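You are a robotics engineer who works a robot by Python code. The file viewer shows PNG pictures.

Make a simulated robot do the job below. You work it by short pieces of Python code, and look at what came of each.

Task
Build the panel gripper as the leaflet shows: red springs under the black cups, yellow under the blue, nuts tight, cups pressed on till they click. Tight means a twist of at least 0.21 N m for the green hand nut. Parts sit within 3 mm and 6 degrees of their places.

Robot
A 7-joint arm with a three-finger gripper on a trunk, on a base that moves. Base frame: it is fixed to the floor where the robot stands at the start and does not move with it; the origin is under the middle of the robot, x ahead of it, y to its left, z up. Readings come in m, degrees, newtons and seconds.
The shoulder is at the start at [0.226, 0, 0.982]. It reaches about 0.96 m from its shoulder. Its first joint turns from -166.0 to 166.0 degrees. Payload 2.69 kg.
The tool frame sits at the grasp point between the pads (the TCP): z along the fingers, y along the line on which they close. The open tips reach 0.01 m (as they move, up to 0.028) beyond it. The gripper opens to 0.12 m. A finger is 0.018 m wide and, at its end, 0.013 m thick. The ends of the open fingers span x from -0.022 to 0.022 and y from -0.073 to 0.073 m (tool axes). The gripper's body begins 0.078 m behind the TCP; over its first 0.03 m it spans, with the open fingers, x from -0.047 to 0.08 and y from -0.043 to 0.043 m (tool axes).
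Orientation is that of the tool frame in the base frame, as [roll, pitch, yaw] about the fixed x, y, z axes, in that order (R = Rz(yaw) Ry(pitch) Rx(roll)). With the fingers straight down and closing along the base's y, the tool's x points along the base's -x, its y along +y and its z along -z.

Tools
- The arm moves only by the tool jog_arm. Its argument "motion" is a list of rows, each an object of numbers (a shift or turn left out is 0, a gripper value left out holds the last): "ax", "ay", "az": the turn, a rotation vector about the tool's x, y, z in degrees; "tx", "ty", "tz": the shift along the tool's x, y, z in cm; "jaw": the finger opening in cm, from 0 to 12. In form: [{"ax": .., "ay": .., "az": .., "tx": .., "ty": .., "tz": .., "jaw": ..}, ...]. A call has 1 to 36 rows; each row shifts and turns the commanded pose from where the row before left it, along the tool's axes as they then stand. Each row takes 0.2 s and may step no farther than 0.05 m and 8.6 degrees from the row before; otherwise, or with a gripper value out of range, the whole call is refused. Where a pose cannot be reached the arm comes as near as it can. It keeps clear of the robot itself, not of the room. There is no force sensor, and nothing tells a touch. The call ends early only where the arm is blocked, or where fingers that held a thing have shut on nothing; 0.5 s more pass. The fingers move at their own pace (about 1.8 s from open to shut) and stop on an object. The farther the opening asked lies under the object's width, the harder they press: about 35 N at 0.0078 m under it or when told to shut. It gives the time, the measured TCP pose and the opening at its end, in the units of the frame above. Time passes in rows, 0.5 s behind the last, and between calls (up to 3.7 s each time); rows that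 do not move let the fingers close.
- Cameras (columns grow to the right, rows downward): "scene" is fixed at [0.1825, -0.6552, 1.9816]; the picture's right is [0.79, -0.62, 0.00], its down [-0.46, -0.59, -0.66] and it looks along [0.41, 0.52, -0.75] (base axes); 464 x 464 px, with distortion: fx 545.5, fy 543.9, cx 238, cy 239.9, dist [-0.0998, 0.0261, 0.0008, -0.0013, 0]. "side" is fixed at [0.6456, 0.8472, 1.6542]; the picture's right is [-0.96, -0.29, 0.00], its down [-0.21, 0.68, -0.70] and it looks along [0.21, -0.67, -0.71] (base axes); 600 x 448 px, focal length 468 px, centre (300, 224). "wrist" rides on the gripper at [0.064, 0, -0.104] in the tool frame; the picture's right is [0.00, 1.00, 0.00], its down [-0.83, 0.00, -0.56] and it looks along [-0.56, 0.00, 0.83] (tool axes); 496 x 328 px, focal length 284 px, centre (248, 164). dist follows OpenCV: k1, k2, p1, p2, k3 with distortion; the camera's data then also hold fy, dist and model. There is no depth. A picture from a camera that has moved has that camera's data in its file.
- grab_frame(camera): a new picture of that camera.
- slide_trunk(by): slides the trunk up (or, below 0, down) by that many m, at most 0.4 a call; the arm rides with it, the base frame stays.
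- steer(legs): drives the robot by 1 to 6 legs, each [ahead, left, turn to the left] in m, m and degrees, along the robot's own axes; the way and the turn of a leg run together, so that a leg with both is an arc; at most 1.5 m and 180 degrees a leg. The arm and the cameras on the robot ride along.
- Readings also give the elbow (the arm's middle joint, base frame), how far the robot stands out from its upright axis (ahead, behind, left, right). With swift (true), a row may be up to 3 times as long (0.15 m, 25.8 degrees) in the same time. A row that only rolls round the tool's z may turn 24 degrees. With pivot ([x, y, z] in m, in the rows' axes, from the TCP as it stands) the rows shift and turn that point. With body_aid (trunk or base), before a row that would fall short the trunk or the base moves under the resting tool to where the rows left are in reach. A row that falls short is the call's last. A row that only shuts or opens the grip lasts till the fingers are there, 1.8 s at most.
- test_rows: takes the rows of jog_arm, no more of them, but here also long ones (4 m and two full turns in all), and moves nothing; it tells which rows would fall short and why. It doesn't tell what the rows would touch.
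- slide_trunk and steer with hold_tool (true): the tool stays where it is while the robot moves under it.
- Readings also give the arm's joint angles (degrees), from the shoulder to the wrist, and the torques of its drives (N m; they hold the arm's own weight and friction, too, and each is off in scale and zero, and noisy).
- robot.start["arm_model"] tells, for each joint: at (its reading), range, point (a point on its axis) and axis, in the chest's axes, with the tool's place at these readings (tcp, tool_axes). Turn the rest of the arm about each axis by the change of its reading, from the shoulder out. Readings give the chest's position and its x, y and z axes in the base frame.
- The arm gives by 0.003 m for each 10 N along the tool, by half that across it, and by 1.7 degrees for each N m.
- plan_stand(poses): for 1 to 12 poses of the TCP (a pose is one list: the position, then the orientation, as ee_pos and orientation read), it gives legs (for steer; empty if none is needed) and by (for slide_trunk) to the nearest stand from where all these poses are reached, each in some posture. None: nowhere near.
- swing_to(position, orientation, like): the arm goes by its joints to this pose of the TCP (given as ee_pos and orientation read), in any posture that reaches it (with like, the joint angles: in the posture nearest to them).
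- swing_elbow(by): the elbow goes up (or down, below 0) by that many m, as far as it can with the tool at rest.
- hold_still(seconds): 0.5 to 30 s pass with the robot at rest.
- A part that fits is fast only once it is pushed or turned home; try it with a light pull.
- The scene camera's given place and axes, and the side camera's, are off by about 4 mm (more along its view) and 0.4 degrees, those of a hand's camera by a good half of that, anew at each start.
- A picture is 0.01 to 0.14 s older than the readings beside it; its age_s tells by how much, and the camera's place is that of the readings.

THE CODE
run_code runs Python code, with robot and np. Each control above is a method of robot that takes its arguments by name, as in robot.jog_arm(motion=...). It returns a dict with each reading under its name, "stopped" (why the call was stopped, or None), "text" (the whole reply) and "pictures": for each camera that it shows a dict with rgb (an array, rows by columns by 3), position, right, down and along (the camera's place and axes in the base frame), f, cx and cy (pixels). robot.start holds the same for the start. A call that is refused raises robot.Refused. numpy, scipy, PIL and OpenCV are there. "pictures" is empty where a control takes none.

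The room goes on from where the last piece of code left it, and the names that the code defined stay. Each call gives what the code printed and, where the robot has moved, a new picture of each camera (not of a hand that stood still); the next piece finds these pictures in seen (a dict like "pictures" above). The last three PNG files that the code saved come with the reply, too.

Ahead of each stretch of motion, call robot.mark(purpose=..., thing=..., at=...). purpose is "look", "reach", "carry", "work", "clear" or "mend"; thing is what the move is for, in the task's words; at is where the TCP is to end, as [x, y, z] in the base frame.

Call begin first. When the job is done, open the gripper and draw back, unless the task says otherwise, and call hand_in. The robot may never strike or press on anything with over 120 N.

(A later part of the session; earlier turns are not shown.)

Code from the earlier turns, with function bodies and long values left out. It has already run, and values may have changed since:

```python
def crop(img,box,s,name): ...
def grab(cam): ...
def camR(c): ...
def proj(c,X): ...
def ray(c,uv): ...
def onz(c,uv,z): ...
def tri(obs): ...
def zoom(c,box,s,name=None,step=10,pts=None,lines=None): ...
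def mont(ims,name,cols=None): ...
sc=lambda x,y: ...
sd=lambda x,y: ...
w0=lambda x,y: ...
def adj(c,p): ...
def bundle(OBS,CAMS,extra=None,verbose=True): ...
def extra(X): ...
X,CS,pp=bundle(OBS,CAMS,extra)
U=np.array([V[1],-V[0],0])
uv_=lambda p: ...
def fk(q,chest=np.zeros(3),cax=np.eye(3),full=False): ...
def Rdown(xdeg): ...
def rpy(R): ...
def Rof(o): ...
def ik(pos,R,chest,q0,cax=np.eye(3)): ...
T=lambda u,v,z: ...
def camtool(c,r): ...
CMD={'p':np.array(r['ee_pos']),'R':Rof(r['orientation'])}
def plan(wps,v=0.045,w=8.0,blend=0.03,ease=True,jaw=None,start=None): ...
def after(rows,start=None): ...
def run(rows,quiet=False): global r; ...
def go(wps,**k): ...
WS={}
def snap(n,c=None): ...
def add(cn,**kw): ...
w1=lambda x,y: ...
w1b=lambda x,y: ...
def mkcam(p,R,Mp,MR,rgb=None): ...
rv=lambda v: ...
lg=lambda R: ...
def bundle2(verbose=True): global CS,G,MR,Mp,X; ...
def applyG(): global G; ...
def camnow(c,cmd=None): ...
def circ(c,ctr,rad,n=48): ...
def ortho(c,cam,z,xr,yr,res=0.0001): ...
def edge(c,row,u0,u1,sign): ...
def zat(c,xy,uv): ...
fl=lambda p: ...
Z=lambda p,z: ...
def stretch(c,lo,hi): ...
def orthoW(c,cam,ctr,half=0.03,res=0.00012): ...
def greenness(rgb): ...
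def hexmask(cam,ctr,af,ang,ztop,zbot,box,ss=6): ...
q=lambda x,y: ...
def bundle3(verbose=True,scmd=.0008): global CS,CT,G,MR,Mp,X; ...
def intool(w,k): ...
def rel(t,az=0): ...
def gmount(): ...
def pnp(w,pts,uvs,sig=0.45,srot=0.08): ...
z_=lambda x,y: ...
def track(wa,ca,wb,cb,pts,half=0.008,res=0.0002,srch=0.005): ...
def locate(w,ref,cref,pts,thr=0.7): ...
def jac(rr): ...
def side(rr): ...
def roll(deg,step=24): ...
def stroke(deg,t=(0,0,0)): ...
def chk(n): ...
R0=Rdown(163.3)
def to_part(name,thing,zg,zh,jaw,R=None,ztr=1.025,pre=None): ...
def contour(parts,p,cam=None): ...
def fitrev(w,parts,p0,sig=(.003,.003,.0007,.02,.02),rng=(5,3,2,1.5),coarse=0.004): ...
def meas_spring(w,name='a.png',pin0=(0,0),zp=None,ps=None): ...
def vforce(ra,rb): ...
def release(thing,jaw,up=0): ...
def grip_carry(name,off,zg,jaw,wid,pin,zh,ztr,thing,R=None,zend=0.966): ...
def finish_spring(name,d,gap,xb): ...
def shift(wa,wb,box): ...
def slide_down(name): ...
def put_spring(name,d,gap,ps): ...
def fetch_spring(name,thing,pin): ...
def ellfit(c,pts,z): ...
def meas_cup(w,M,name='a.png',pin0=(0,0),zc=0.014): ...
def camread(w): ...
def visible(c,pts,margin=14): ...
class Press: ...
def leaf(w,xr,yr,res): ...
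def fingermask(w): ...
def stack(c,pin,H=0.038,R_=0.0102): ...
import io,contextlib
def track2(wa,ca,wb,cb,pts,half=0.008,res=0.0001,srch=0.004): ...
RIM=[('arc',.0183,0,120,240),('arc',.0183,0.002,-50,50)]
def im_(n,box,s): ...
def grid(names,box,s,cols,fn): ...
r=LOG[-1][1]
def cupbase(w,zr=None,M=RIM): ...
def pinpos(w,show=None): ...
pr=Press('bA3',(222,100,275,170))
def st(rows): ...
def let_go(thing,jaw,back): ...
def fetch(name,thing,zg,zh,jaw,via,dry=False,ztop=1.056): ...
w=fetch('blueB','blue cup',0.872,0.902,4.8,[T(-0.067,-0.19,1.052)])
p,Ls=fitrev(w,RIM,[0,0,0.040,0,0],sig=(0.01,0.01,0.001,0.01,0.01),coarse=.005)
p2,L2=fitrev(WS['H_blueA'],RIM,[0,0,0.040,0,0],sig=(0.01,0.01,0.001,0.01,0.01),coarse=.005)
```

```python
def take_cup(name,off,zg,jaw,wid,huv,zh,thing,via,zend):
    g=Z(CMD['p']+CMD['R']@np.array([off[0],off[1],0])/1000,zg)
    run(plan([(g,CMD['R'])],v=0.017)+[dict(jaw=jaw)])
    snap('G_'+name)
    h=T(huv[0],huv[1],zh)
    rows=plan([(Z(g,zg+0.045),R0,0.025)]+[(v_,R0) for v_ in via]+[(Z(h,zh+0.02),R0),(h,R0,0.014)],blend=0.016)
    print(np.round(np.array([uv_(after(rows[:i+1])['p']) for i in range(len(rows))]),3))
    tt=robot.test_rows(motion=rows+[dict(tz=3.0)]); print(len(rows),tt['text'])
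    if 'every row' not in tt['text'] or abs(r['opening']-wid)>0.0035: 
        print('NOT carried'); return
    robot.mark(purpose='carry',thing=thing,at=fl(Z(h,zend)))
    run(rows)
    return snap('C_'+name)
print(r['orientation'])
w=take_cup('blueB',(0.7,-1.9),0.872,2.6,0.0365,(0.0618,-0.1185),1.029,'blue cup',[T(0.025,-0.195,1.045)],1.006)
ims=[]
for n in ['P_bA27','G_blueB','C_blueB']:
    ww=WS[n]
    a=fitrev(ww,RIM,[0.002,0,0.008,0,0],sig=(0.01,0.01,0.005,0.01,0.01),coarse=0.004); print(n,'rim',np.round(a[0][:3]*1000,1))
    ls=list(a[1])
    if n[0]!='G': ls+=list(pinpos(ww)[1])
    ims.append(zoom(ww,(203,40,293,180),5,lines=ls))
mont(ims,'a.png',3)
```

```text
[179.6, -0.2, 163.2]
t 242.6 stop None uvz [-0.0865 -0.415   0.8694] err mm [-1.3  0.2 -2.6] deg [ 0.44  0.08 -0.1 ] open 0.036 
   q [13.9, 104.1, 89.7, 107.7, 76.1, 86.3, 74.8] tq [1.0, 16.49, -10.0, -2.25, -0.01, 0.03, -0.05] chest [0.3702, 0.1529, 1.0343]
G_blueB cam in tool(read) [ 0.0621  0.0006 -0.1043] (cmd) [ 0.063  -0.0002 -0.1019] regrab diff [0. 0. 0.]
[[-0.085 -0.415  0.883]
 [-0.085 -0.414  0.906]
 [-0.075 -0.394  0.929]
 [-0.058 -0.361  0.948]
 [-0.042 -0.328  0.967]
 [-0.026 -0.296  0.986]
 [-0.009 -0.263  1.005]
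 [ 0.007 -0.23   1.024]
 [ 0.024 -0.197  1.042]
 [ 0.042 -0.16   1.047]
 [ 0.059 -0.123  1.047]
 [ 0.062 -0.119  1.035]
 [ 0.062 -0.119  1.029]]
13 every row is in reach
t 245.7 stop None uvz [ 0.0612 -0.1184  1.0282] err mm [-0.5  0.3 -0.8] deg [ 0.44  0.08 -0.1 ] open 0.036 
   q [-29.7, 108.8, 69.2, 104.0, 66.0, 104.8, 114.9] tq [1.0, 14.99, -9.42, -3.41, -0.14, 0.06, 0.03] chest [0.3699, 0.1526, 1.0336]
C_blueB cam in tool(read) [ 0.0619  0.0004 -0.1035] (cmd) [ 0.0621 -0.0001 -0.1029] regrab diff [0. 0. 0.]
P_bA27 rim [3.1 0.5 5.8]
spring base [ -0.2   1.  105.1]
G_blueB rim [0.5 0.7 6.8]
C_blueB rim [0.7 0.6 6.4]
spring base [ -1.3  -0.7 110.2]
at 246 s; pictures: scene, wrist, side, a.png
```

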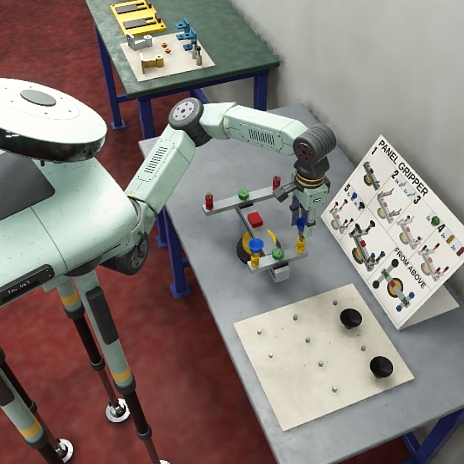

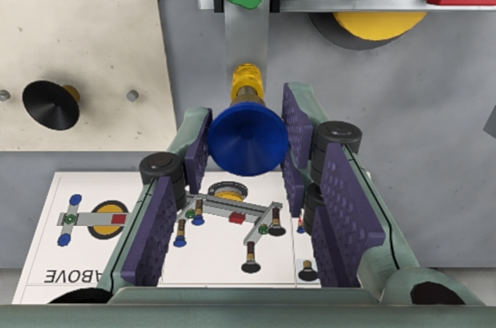

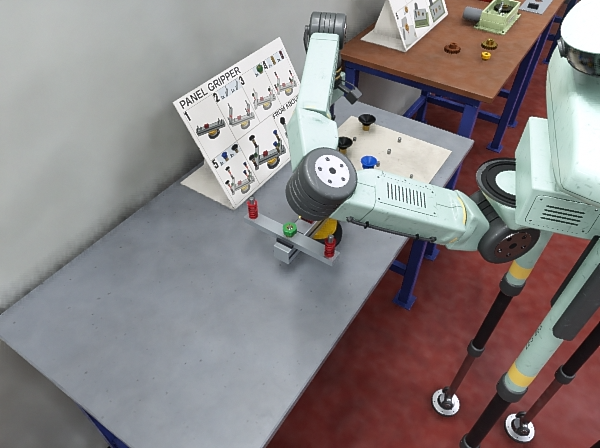

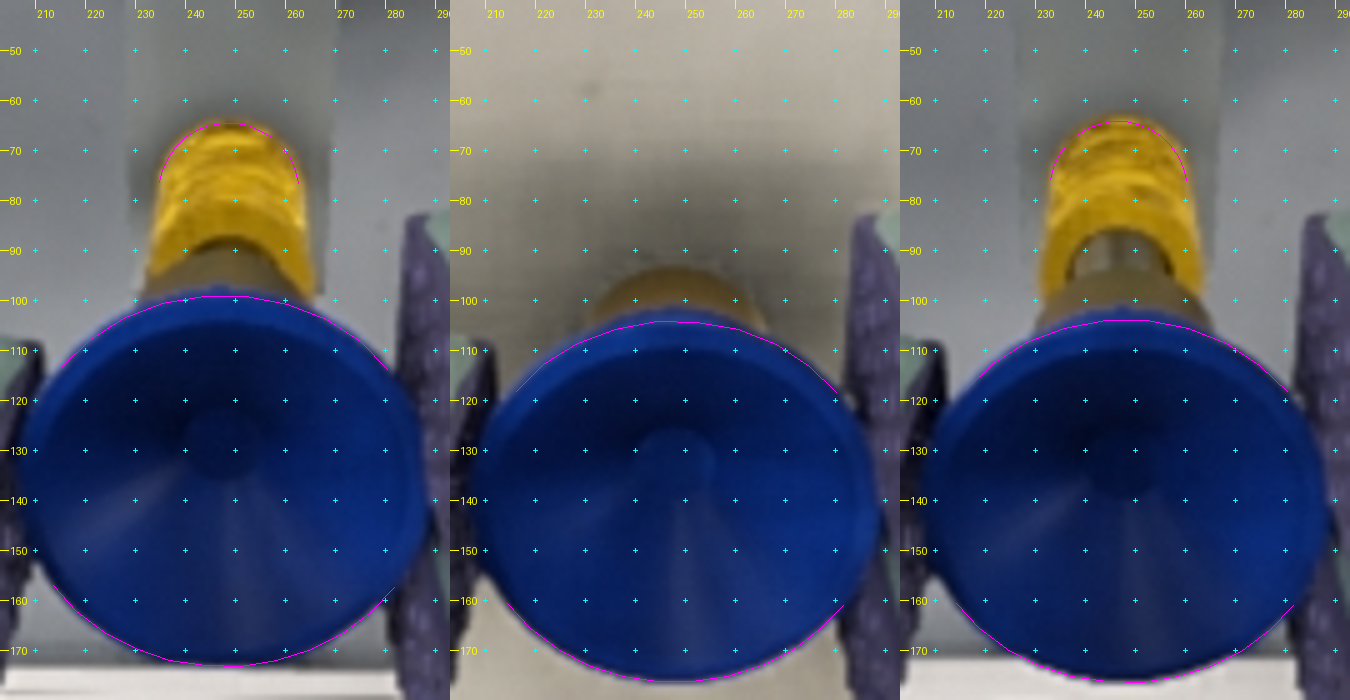

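```python
run([dict(tz=0.65,tx=0.11,ty=-0.06)])
w=snap('L_blueB')
ims=[]
for n in ['P_bA26','P_bA27','L_blueB']:
    ww=WS[n]
    ims.append(zoom(ww,(203,50,293,130),5,lines=list(pinpos(ww)[1])))
mont(ims,'a.png',3)
print(shift(WS['P_bA27'],w,(228,58,270,88)),shift(WS['P_bA26'],w,(228,58,270,88)),side(r))
```

```text
t 246.3 stop None uvz [ 0.0606 -0.1195  1.0215] err mm [-0.2 -0.4 -1. ] deg [ 0.25  0.13 -0.1 ] open 0.036 
   q [-29.8, 108.2, 69.7, 104.9, 66.4, 104.2, 114.6] tq [0.99, 15.98, -8.98, -3.42, -0.11, 0.15, -0.07] chest [0.3699, 0.1528, 1.0336]
L_blueB cam in tool(read) [ 0.0631  0.0008 -0.103 ] (cmd) [ 0.0628  0.0001 -0.1022] regrab diff [0. 0. 0.]
spring base [ -0.9   0.9 103.8]
spring base [ -0.2   1.  105.1]
spring base [ -2.    0.6 103.5]
(array([-0.8,  3.4]), 0.94) (array([-0.8,  1.8]), 0.97) [-0.5572 -0.6566]
at 246 s; pictures: scene, wrist, side, a.png
```

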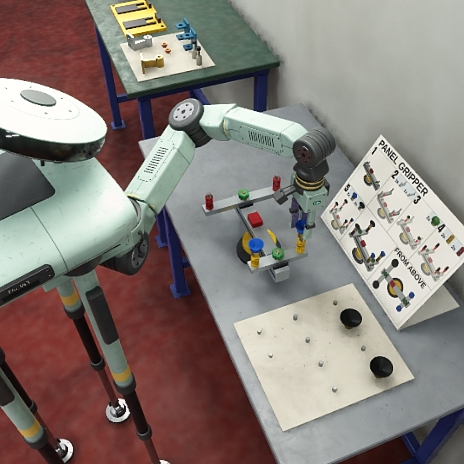

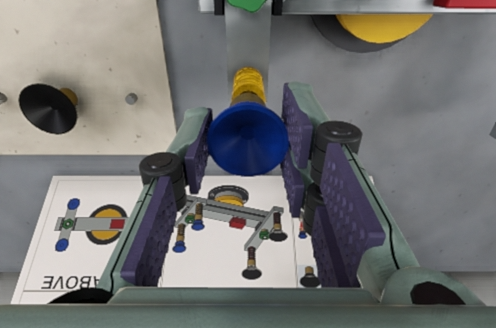

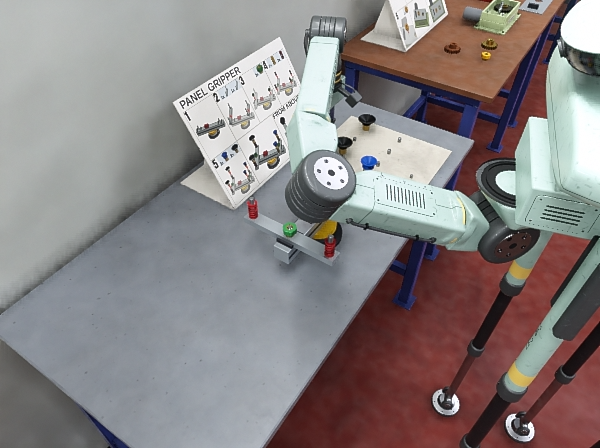

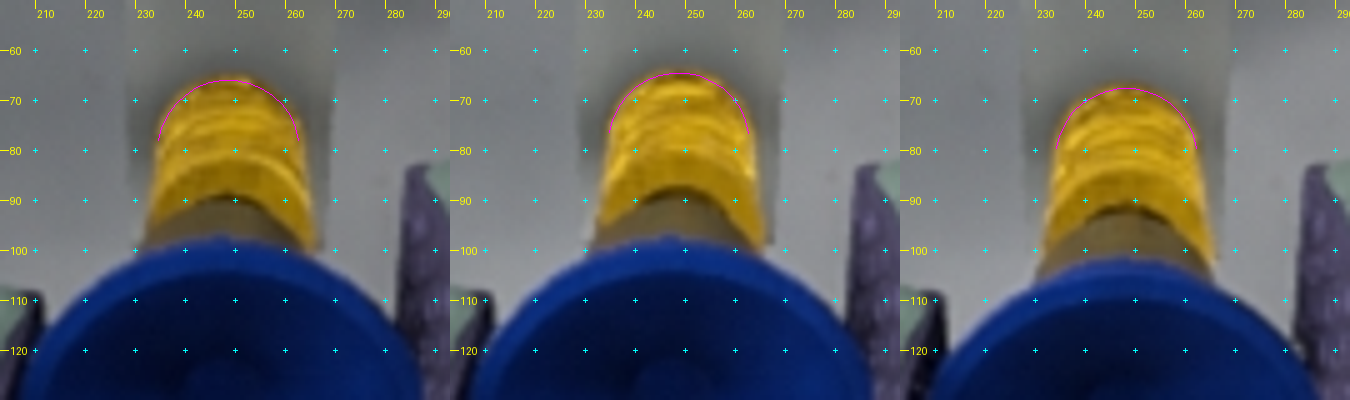

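```python
pr=Press('blueB',(222,102,275,172))
wref=WS['L_blueB']
def st(rows):
    with contextlib.redirect_stdout(io.StringIO()) as o_:
        pr.step(rows)
    w=WS['P_%s%d'%(pr.n,pr.k)]
    print([l for l in o_.getvalue().splitlines() if l.startswith('>>')][0])
    print('      cmd z %.4f'%CMD['p'][2],'read',np.round(uv_(np.array(r['ee_pos'])),4),'tq',r['joint torques'],'spring',shift(wref,w,(226,60,270,84)),r['stopped'])
robot.mark(purpose='work',thing='blue cup',at=fl(Z(CMD['p'],1.004)))
st([dict(tz=0.3),dict(tz=0.4),dict(tz=0.4),dict(tz=0.4)])
if pr.f[2]<2.5:
    st([dict(tz=0.14)]*5)
```

```text
7 marks
>> cmd 15.0 true 14.8 (n=7) read 13.7 force [-0.6  0.8  1.2] side [ 0.3 -0. ] slip px (array([ 0. , -0.2]), 0.99)
      cmd z 1.0075 read [ 0.0603 -0.1185  1.0077] tq [0.72, 15.38, -9.05, -3.04, 0.03, -0.1, -0.01] spring (array([0. , 4.8]), 0.93) None
>> cmd 22.0 true 17.2 (n=7) read 17.7 force [-0.3  0.7  9.7] side [ 0.2 -0.2] slip px (array([ 0. , -0.2]), 0.99)
      cmd z 1.0005 read [ 0.0604 -0.1187  1.0031] tq [1.1, 12.92, -6.37, -1.63, 0.03, -0.04, -0.1] spring (array([-0.2,  6.2]), 0.92) None
at 248 s; pictures: scene, wrist, side, a.png
```

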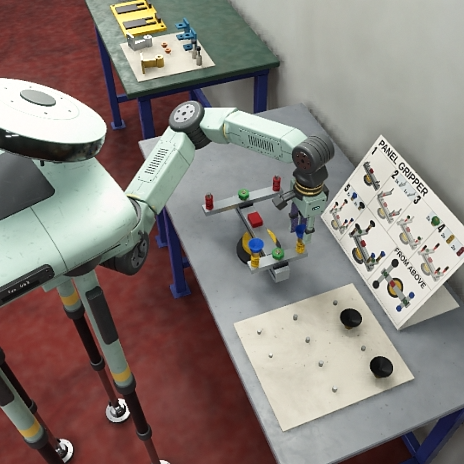

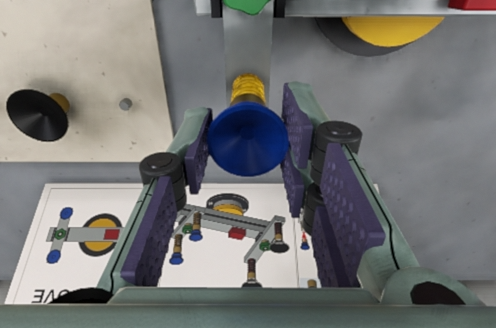

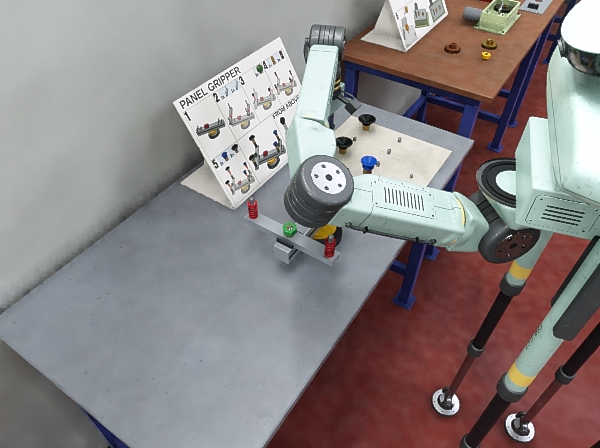

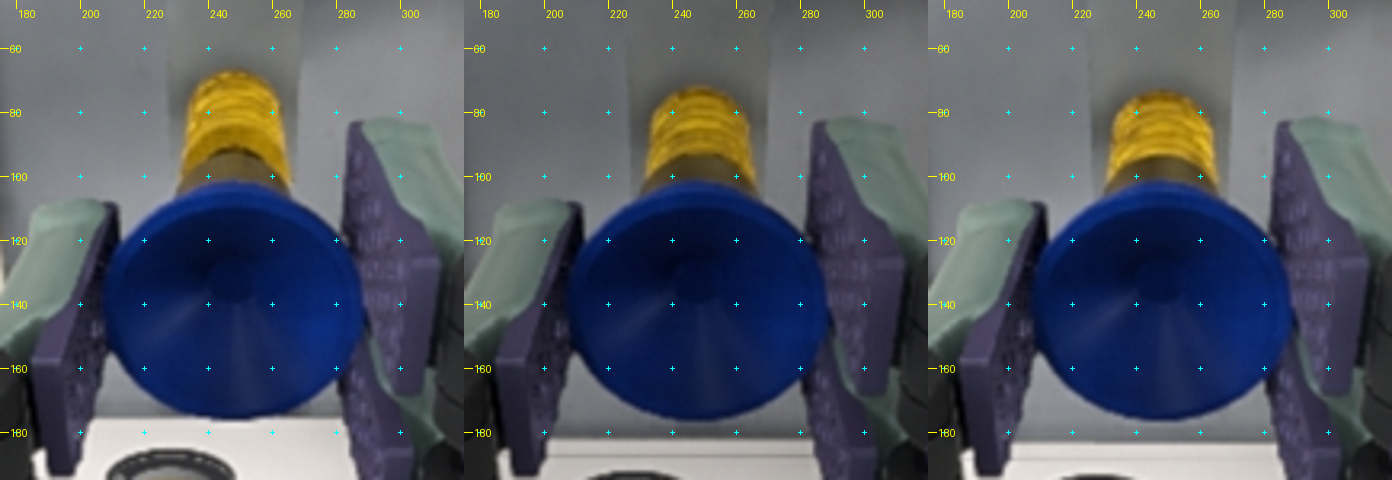

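```python
st([dict(tz=-0.2),dict(tz=-0.18),dict(tz=-0.14),dict(tz=-0.1)])
```

```text
>> cmd 15.8 true 17.5 (n=7) read 17.7 force [-3.2  2.  -3.2] side [3.1 0.2] slip px (array([-0.2, -0.2]), 0.99)
      cmd z 1.0067 read [ 0.0605 -0.1187  1.0031] tq [1.25, 16.3, -10.55, -4.8, 0.65, -0.45, 0.07] spring (array([-0.2,  6.8]), 0.92) None
at 249 s; pictures: scene, wrist, side, a.png
```

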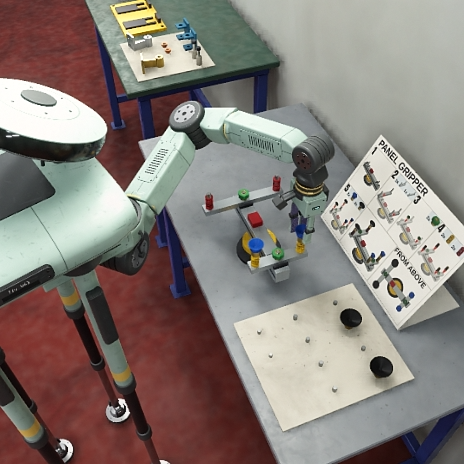

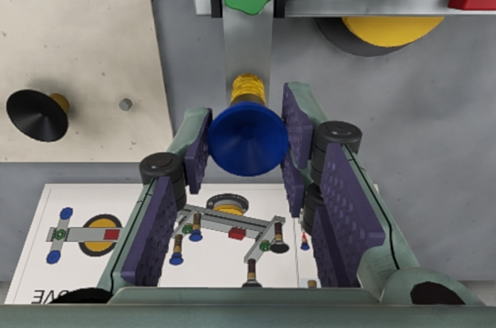

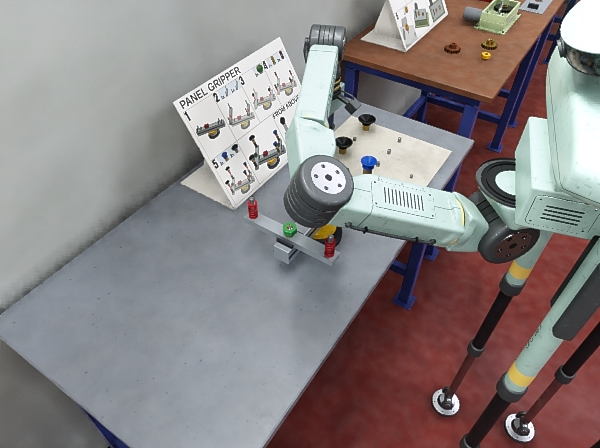

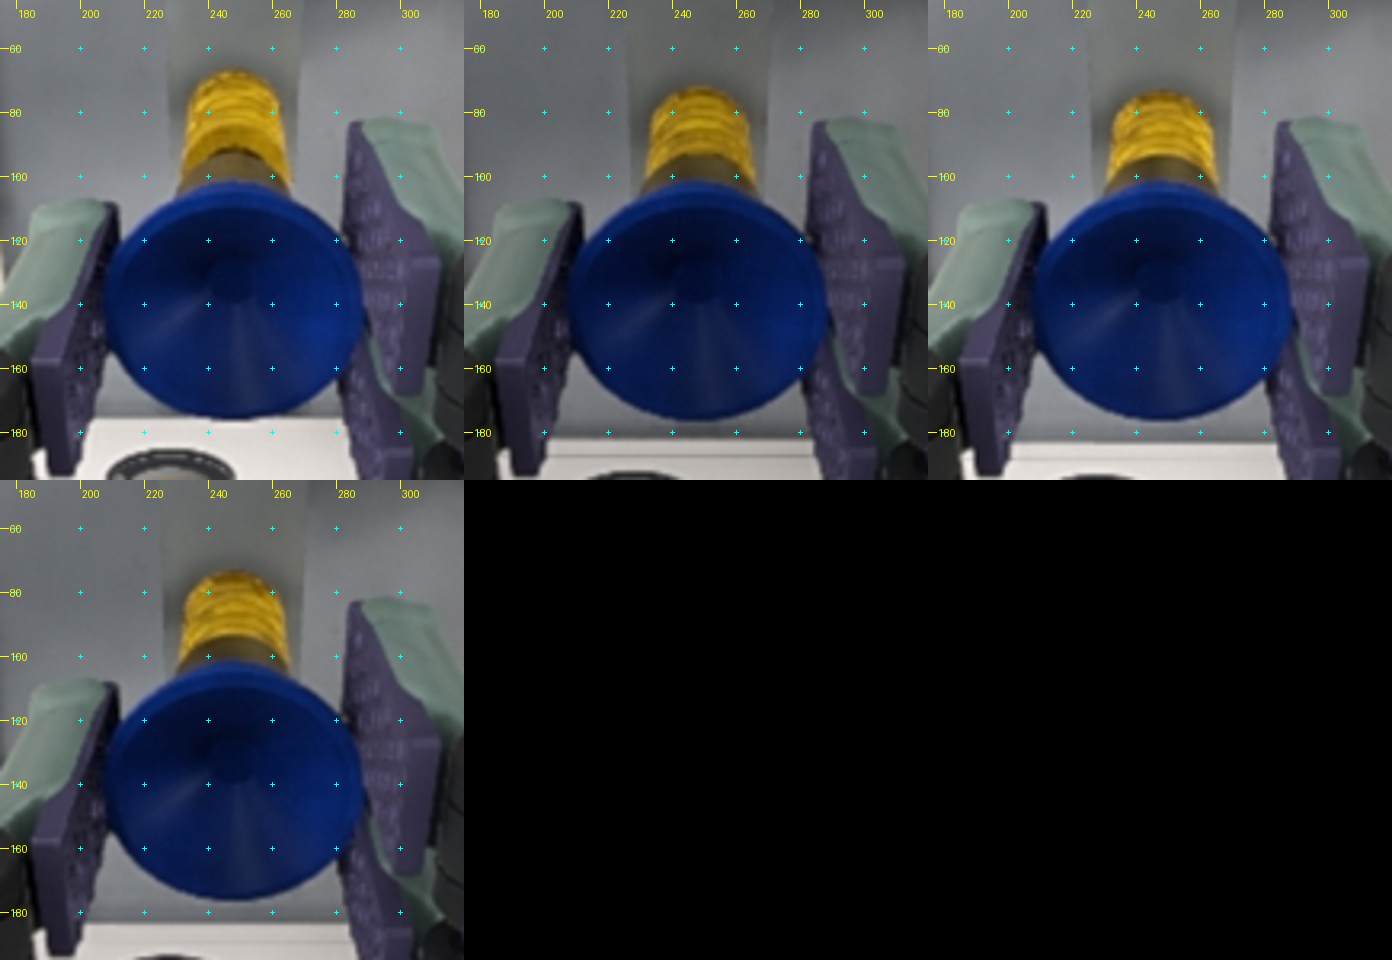

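```python
st([dict(tz=-0.11,tx=0.02)])
```

```text
>> cmd 14.7 true 17.2 (n=7) read 18.2 force [-3.2  1.5 -7.6] side [ 2.9 -0.2] slip px (array([-0.2, -0.2]), 0.99)
      cmd z 1.0078 read [ 0.0605 -0.1187  1.0031] tq [1.1, 17.62, -11.87, -5.37, 0.65, -0.33, 0.02] spring (array([0. , 6.8]), 0.93) None
at 250 s; pictures: scene, wrist, side, a.png
```

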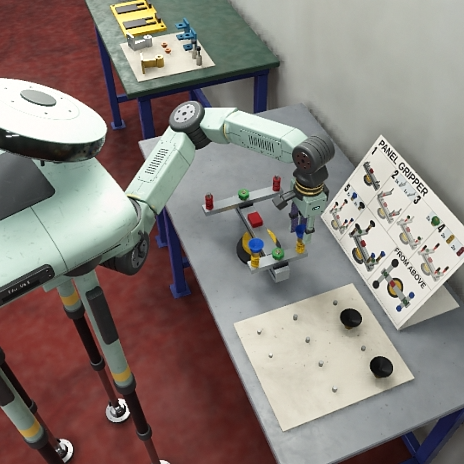

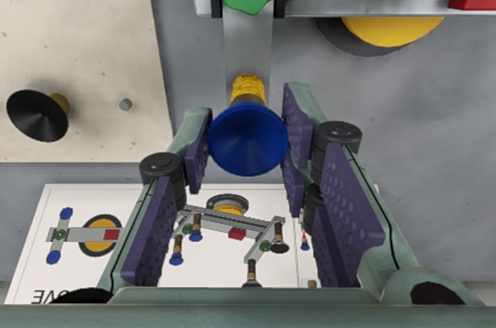

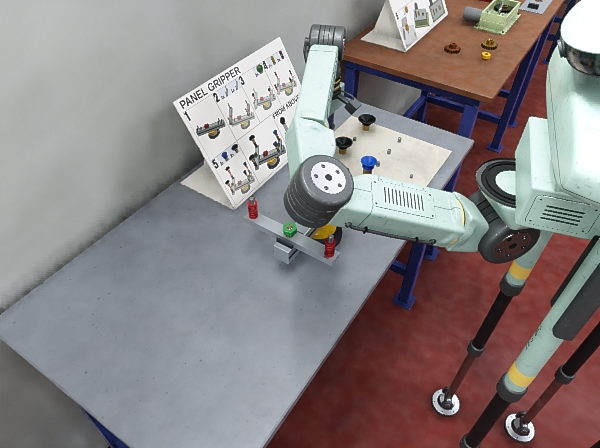

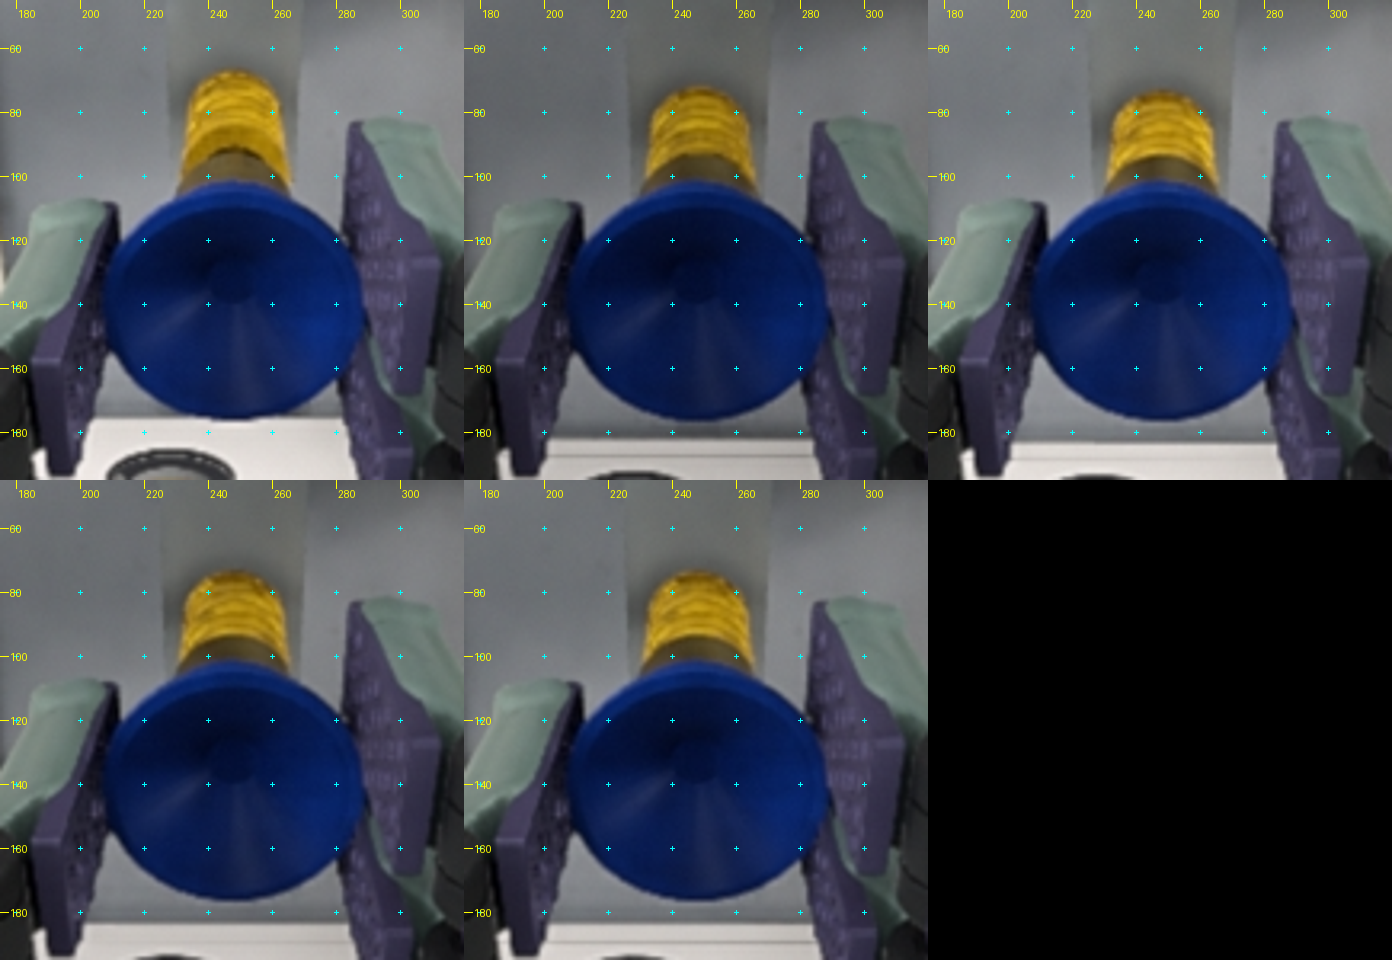

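```python
let_go('blue cup',4.8,0.24)
w=fetch('blackA','black cup',0.874,0.906,6.8,[T(0.079,-0.195,1.048)])
from PIL import ImageEnhance
def gam(w,g=0.5):
    w2=dict(w); w2['rgb']=(255*(w['rgb']/255.)**g).astype(np.uint8); return w2
BRIM=[('arc',0.027,0,100,260),('arc',0.027,0.002,-80,80)]
p,Ls=fitrev(w,BRIM,[0,0,0.042,0,0],sig=(0.01,0.01,0.004,0.01,0.01),coarse=.006)
print(p)
mont([zoom(gam(w),(165,30,330,185),5,lines=list(Ls))],'a.png',1)
```

```text
[[ 0.06  -0.119  1.017]
 [ 0.061 -0.119  1.041]
 [ 0.066 -0.143  1.053]
 [ 0.076 -0.185  1.049]
 [ 0.085 -0.219  1.027]
 [ 0.093 -0.251  0.999]
 [ 0.1   -0.282  0.971]
 [ 0.108 -0.313  0.942]
 [ 0.109 -0.317  0.918]
 [ 0.109 -0.317  0.906]]
10 every row is in reach
t 252.9 stop None uvz [ 0.1089 -0.318   0.903 ] err mm [-0.  -1.2 -3. ] deg [ 0.29 -0.09 -0.2 ] open 0.0683 
   q [1.3, 102.6, 87.5, 87.7, 77.6, 93.2, 106.3] tq [0.16, 19.2, -10.09, -1.58, 0.06, -0.14, -0.09] chest [0.3698, 0.1528, 1.0336]
H_blackA cam in tool(read) [ 0.0628 -0.0005 -0.104 ] (cmd) [ 0.0625 -0.0019 -0.101 ] regrab diff [0. 0. 0.]
[-0.      0.0003  0.0454  0.0006  0.0025]
at 253 s; pictures: scene, wrist, side, a.png
```

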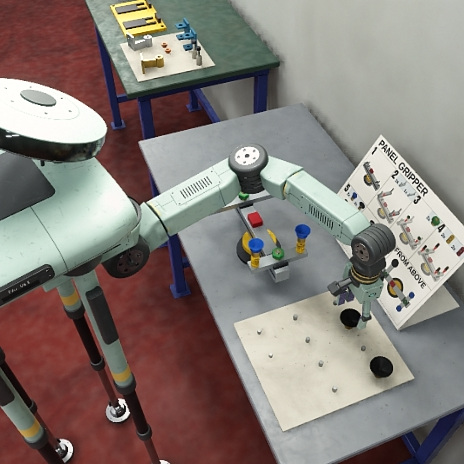

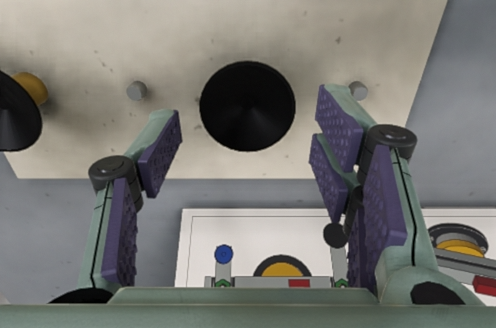

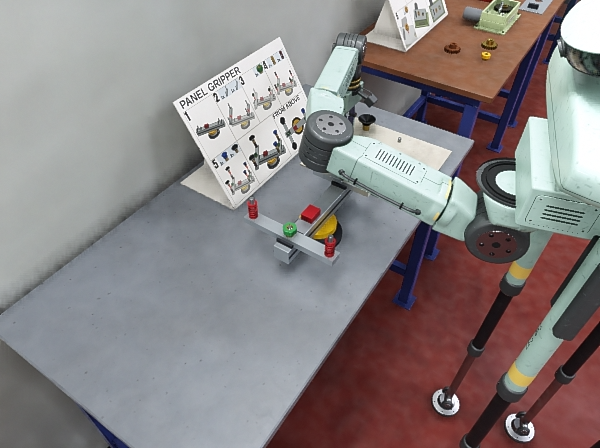

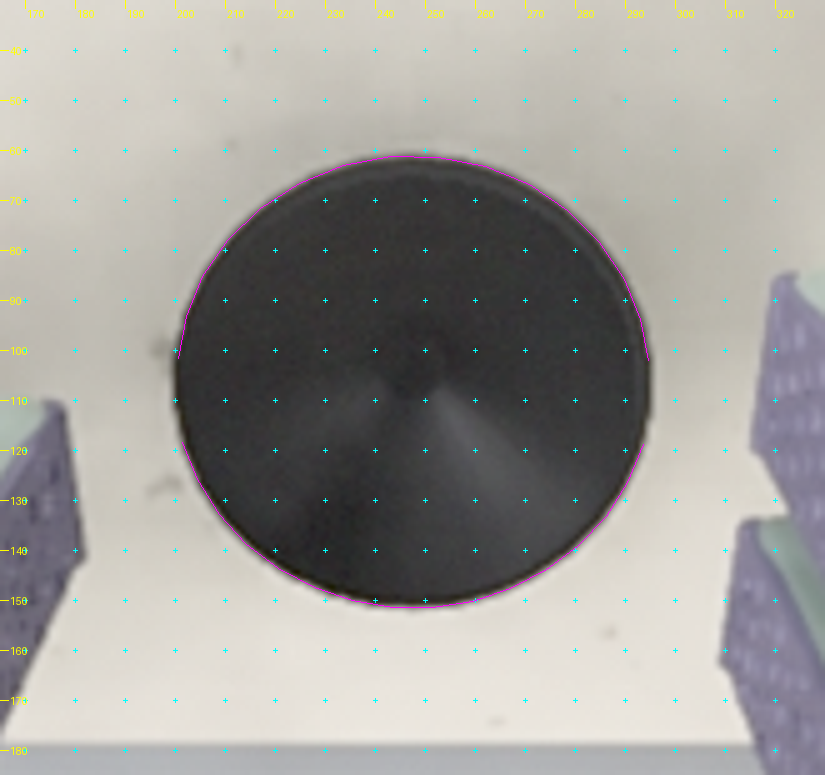

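```python
w=take_cup('blackA',(0.8,-0.7),0.873,4.2,0.052,(0.0993,0.1120),1.029,'black cup',[T(0.112,-0.205,1.068),T(0.108,-0.04,1.07)],1.005)
ims=[]
for n in ['H_blackA','G_blackA']+(['C_blackA'] if w else []):
    ww=WS[n]
    M=BRIM if n[0]=='H' else [('arc',0.027,0,125,235),('arc',0.027,0.002,-50,50)]
    a=fitrev(ww,M,[0.0,0,0.045 if n[0]=='H' else 0.012,0,0],sig=(0.01,0.01,0.005,0.01,0.01),coarse=0.004); print(n,'rim',np.round(a[0][:3]*1000,1))
    ls=list(a[1])
    if n[0]=='C': ls+=list(pinpos(ww)[1])
    if n[0]!='H': ims.append(zoom(gam(ww,0.7),(180,40,315,200),5,lines=ls))
mont(ims,'a.png',2)
```

```text
t 254.7 stop None uvz [ 0.1083 -0.3162  0.8713] err mm [ 0.8  1.2 -1.7] deg [ 0.29 -0.09 -0.  ] open 0.0528 
   q [1.0, 100.2, 89.8, 89.1, 79.8, 90.7, 105.8] tq [0.76, 19.58, -10.08, -1.21, -0.01, -0.02, -0.05] chest [0.3698, 0.1527, 1.0336]
G_blackA cam in tool(read) [ 0.0614 -0.0009 -0.1031] (cmd) [ 0.0609 -0.     -0.1014] regrab diff [0. 0. 0.]
[[ 0.108 -0.318  0.885]
 [ 0.108 -0.317  0.909]
 [ 0.108 -0.301  0.94 ]
 [ 0.109 -0.275  0.974]
 [ 0.11  -0.25   1.009]
 [ 0.111 -0.224  1.043]
 [ 0.112 -0.192  1.068]
 [ 0.111 -0.149  1.069]
 [ 0.11  -0.106  1.069]
 [ 0.109 -0.063  1.07 ]
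 [ 0.107 -0.02   1.067]
 [ 0.104  0.022  1.061]
 [ 0.102  0.064  1.056]
 [ 0.1    0.106  1.048]
 [ 0.099  0.112  1.036]
 [ 0.099  0.112  1.029]]
16 every row is in reach
t 258.4 stop None uvz [0.1017 0.1104 1.0302] err mm [ 1.8 -2.2  1.2] deg [ 0.16 -0.15 -0.1 ] open 0.0528 
   q [-50.6, 106.4, 70.7, 93.1, 72.1, 107.7, 147.9] tq [1.07, 17.43, -9.13, -2.53, 0.06, -0.04, -0.03] chest [0.3698, 0.1527, 1.0341]
C_blackA cam in tool(read) [ 0.0625 -0.0016 -0.1024] (cmd) [ 0.0603 -0.0033 -0.1035] regrab diff [0. 0. 0.]
H_blackA rim [-0.   0.3 45.4]
G_blackA rim [ 0.4  0.3 12. ]
C_blackA rim [ 0.8  0.3 11.3]
spring base [  1.6  -0.3 112.2]
at 258 s; pictures: scene, wrist, side, a.png
```

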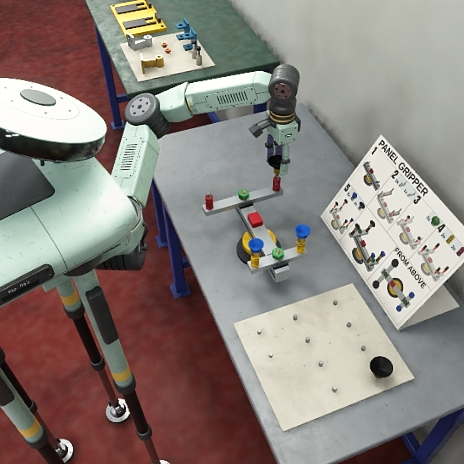

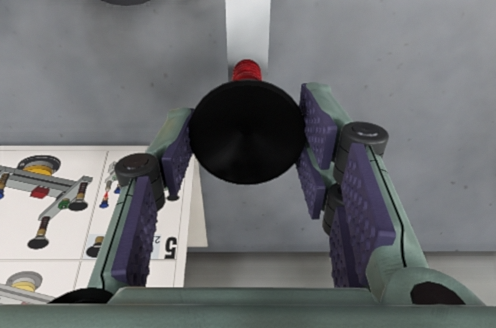

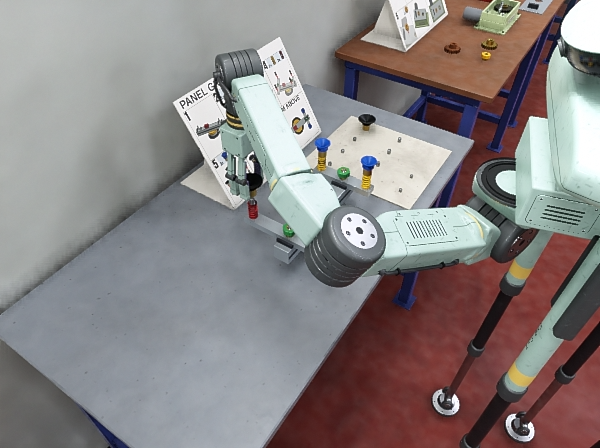

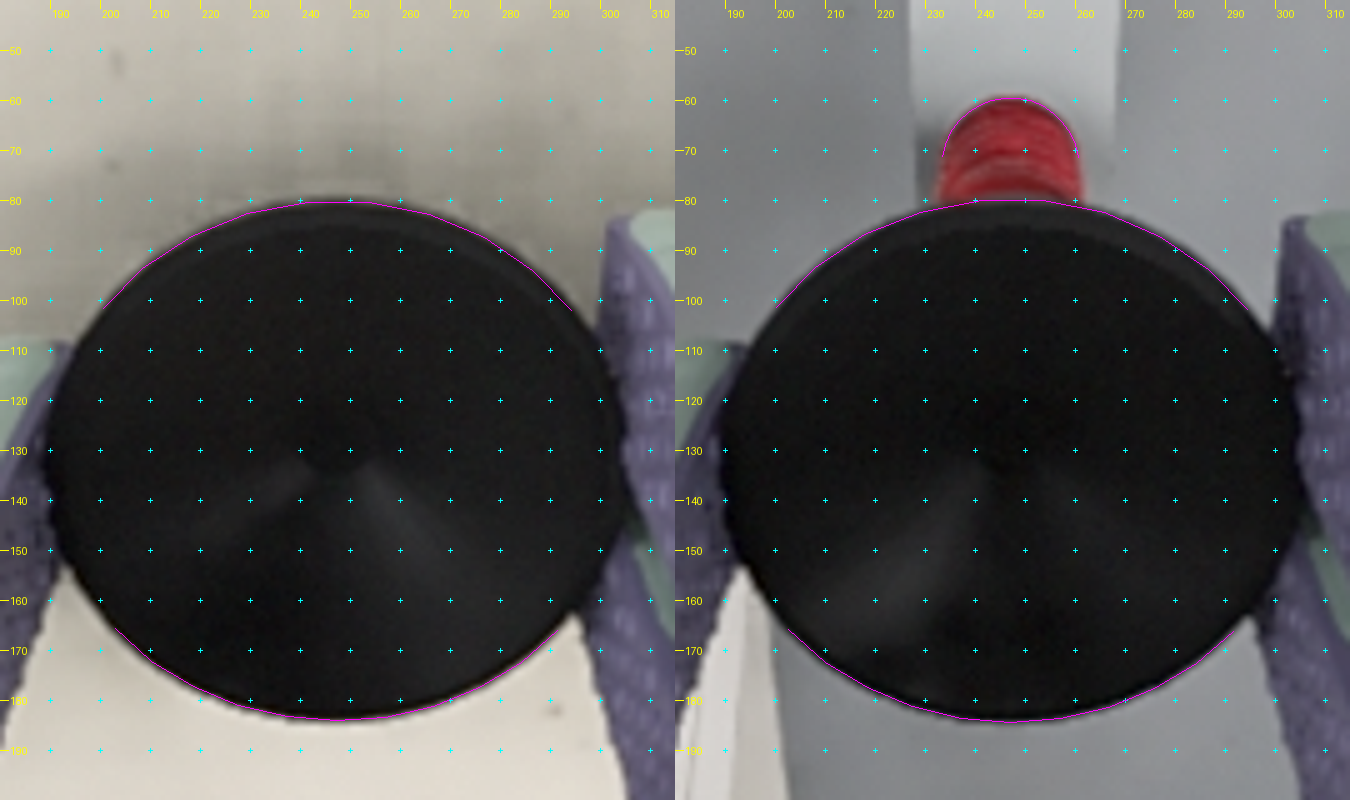

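```python
run([dict(tz=0.55,tx=-0.02,ty=-0.10)])
w=snap('L_blackA')
b=pinpos(w)
s_=grab('side'); c_=grab('scene')
mont([zoom(gam(w,0.7),(203,40,293,130),5,lines=list(b[1])),zoom(s_,(228,170,278,225),9),zoom(c_,(252,145,302,200),9)],'a.png',3)
print(side(r))
```

```text
t 258.9 stop None uvz [0.1018 0.1103 1.0251] err mm [ 2.  -1.4  1.6] deg [ 0.38 -0.12 -0.1 ] open 0.0528 
   q [-50.9, 106.0, 70.9, 93.7, 72.3, 107.4, 147.7] tq [0.82, 17.51, -9.69, -2.35, -0.02, 0.02, -0.06] chest [0.37, 0.1527, 1.0341]
L_blackA cam in tool(read) [ 0.0648  0.0007 -0.1044] (cmd) [ 0.0624 -0.0006 -0.106 ] regrab diff [0. 0. 0.]
spring base [  1.2  -0.4 107.1]
[-0.2233 -0.2813]
at 259 s; pictures: scene, wrist, side, a.png
```

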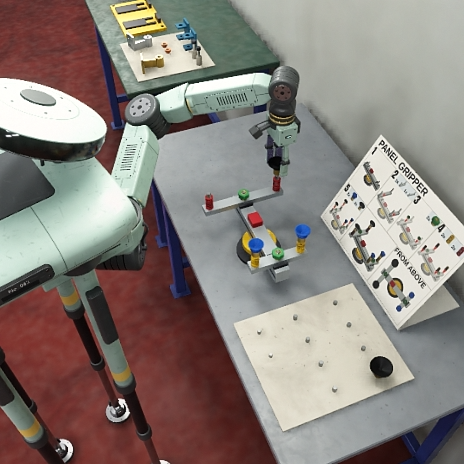

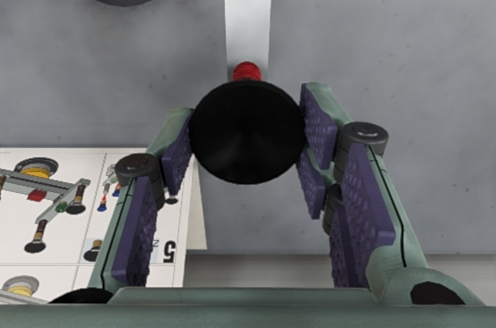

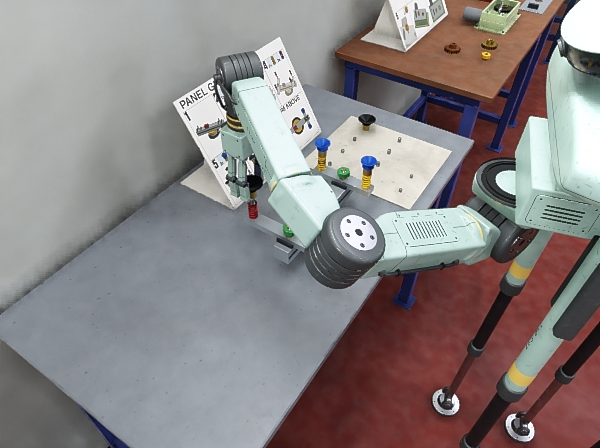

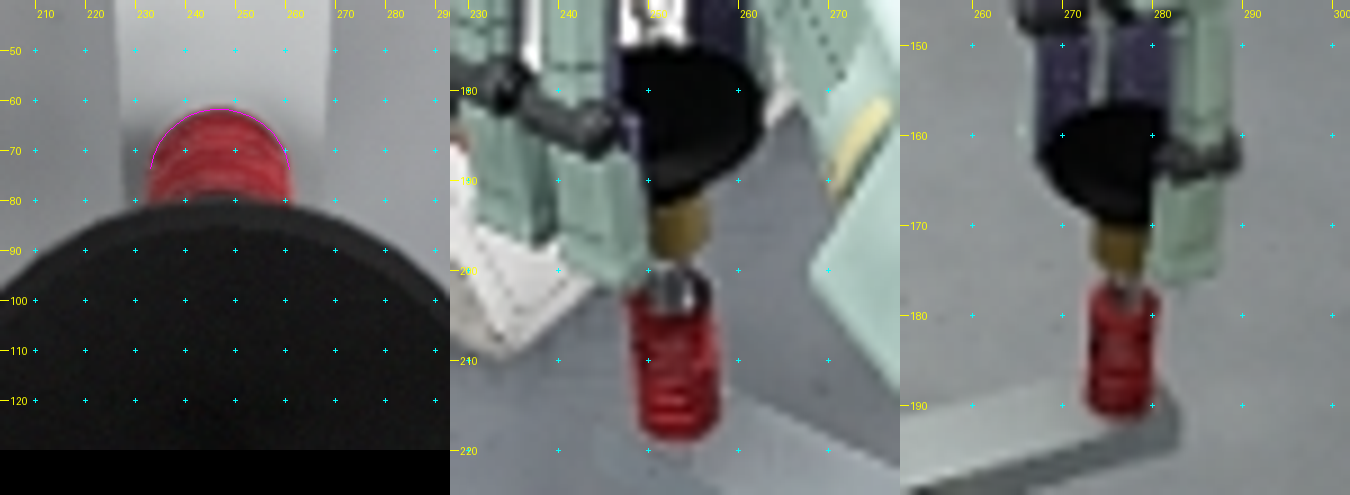

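```python
class PS:
    def __init__(s,name,boxes):
        s.n=name; s.w0=WS['L_'+name]; s.r0=s.w0['r']; s.k=0; s.boxes=boxes; s.wp=s.w0
    def step(s,rows):
        with contextlib.redirect_stdout(io.StringIO()):
            run(rows); s.k+=1; w=snap('P_%s%d'%(s.n,s.k))
        s.f=vforce(s.r0,r); s.z=r['ee_pos'][2]
        print('cmd z %.4f'%CMD['p'][2],'read',np.round(uv_(np.array(r['ee_pos'])),4),'force',np.round(s.f,1),'side',np.round(side(r),1),r['stopped'],r['opening'])
        print('     shifts since last',[shift(s.wp,w,b_) for b_ in s.boxes]); s.wp=w
ps=PS('blackA',[(226,56,270,76),(15,150,100,250),(210,90,285,178)])
robot.mark(purpose='work',thing='black cup',at=fl(Z(CMD['p'],1.005)))
ps.step([dict(tz=0.3,ty=-0.04),dict(tz=0.35),dict(tz=0.4),dict(tz=0.35)])
if ps.f[2]<2.5:
    ps.step([dict(tz=0.13)]*5)
    if ps.f[2]<7:
        d_=min(0.35,(9.3-max(ps.f[2],0))/26)
        ps.step([dict(tz=d_/2)]*2)
s_=grab('side'); c_=grab('scene')
mont([zoom(gam(ps.wp,0.7),(203,40,293,130),5),zoom(s_,(228,170,278,225),9),zoom(c_,(252,145,302,200),9)],'a.png',3)
```

```text
cmd z 1.0095 read [0.1006 0.1115 1.0107] force [0.1 1.5 0.4] side [-0.   1.3] None 0.0528
     shifts since last [(array([-0.2,  5.2]), 0.94), (array([-7.6,  8. ]), 0.88), (array([0.2, 0.4]), 0.99)]
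cmd z 1.0030 read [0.0989 0.1103 1.0045] force [1.5 2.5 5.7] side [-0.9  2.5] None 0.0522
     shifts since last [(array([0. , 3.2]), 0.98), (array([-1.8,  2.8]), 0.99), (array([0. , 0.8]), 0.97)]
cmd z 1.0016 read [0.1002 0.111  1.0047] force [2.5 4.1 6.3] side [-1.4  4.4] None 0.0522
     shifts since last [(array([-0.6, -0.8]), 1.0), (array([-2.2,  0.6]), 0.99), (array([ 0. , -0.4]), 0.95)]
at 262 s; pictures: scene, wrist, side, a.png
```

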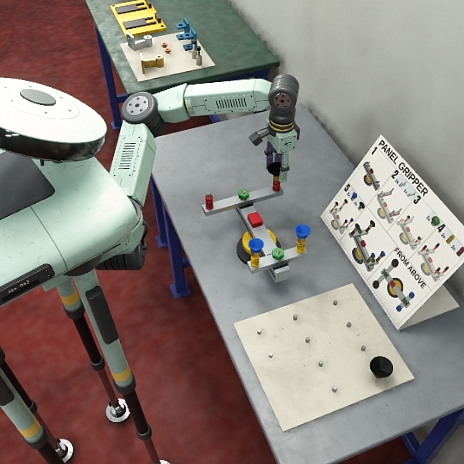

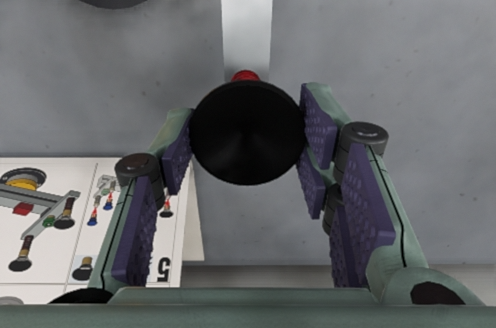

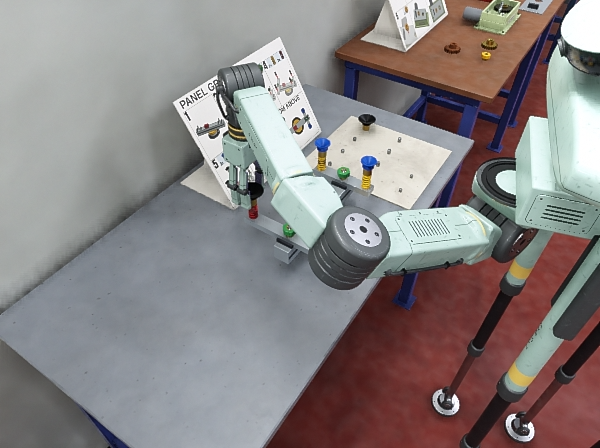

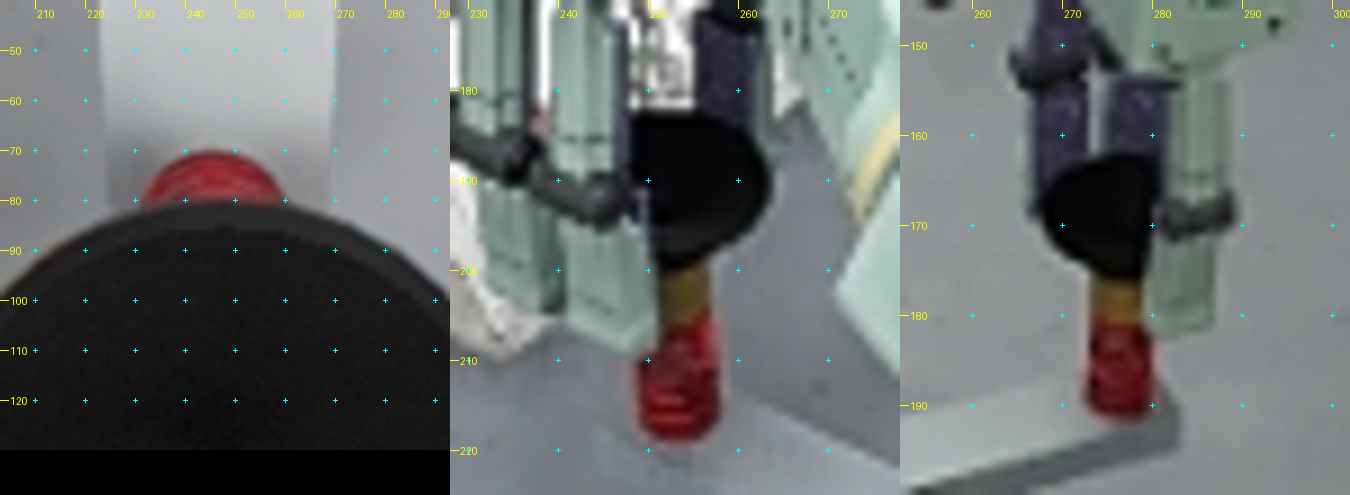

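```python
ps.step([dict(tz=0.05,ty=0.05,tx=-0.01),dict(tz=0.05,ty=0.04,tx=-0.01)])
print(r['orientation'])
if 7<ps.f[2]<13:
    d_=(ps.f[2]+3.5)/26
    ps.step([dict(tz=-d_*k_) for k_ in (0.32,0.29,0.23,0.16)])
    print(r['orientation'])
```

```text
cmd z 1.0006 read [0.1007 0.111  1.0047] force [-0.   2.6  7.6] side [0.5 2.3] None 0.0522
     shifts since last [(array([ 0.2, -0.8]), 1.0), (array([ 0. , -0.6]), 0.99), (array([ 0. , -0.2]), 0.98)]
[179.3, -0.1, 163.3]
cmd z 1.0049 read [0.1007 0.111  1.0047] force [ 0.1  0.8 -3.8] side [-0.3  0.6] None 0.0522
     shifts since last [(array([0., 0.]), 1.0), (array([0.2, 0. ]), 1.0), (array([0., 0.]), 0.99)]
[179.3, -0.1, 163.3]
at 264 s; pictures: scene, wrist, side
```

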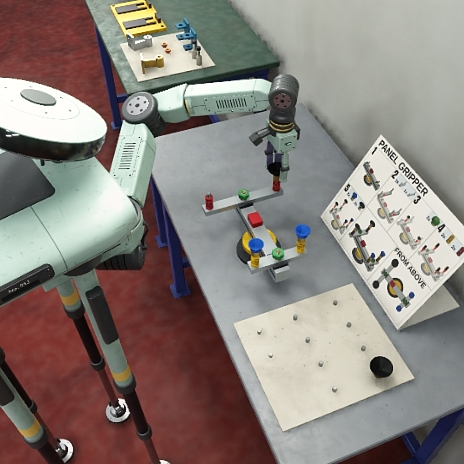

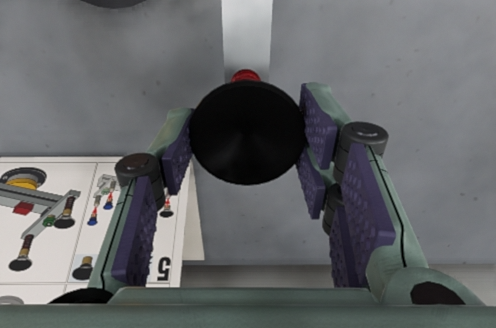

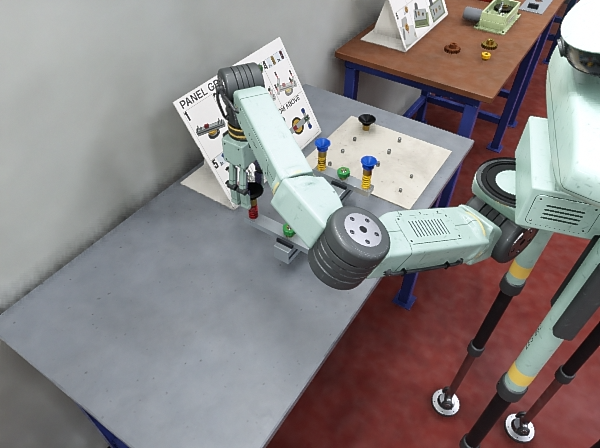

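```python
ps.step([dict(tz=-0.12)])
print(r['joint torques'],ps.r0['joint torques'])
```

```text
cmd z 1.0061 read [0.1007 0.111  1.0047] force [-0.6  1.1 -4.3] side [0.5 0.6] None 0.0522
     shifts since last [(array([0., 0.]), 1.0), (array([0., 0.]), 1.0), (array([0., 0.]), 0.99)]
[1.66, 18.61, -11.34, -3.36, -0.11, -0.27, 0.02] [0.82, 17.51, -9.69, -2.35, -0.02, 0.02, -0.06]
at 264 s; pictures: scene, wrist, side
```

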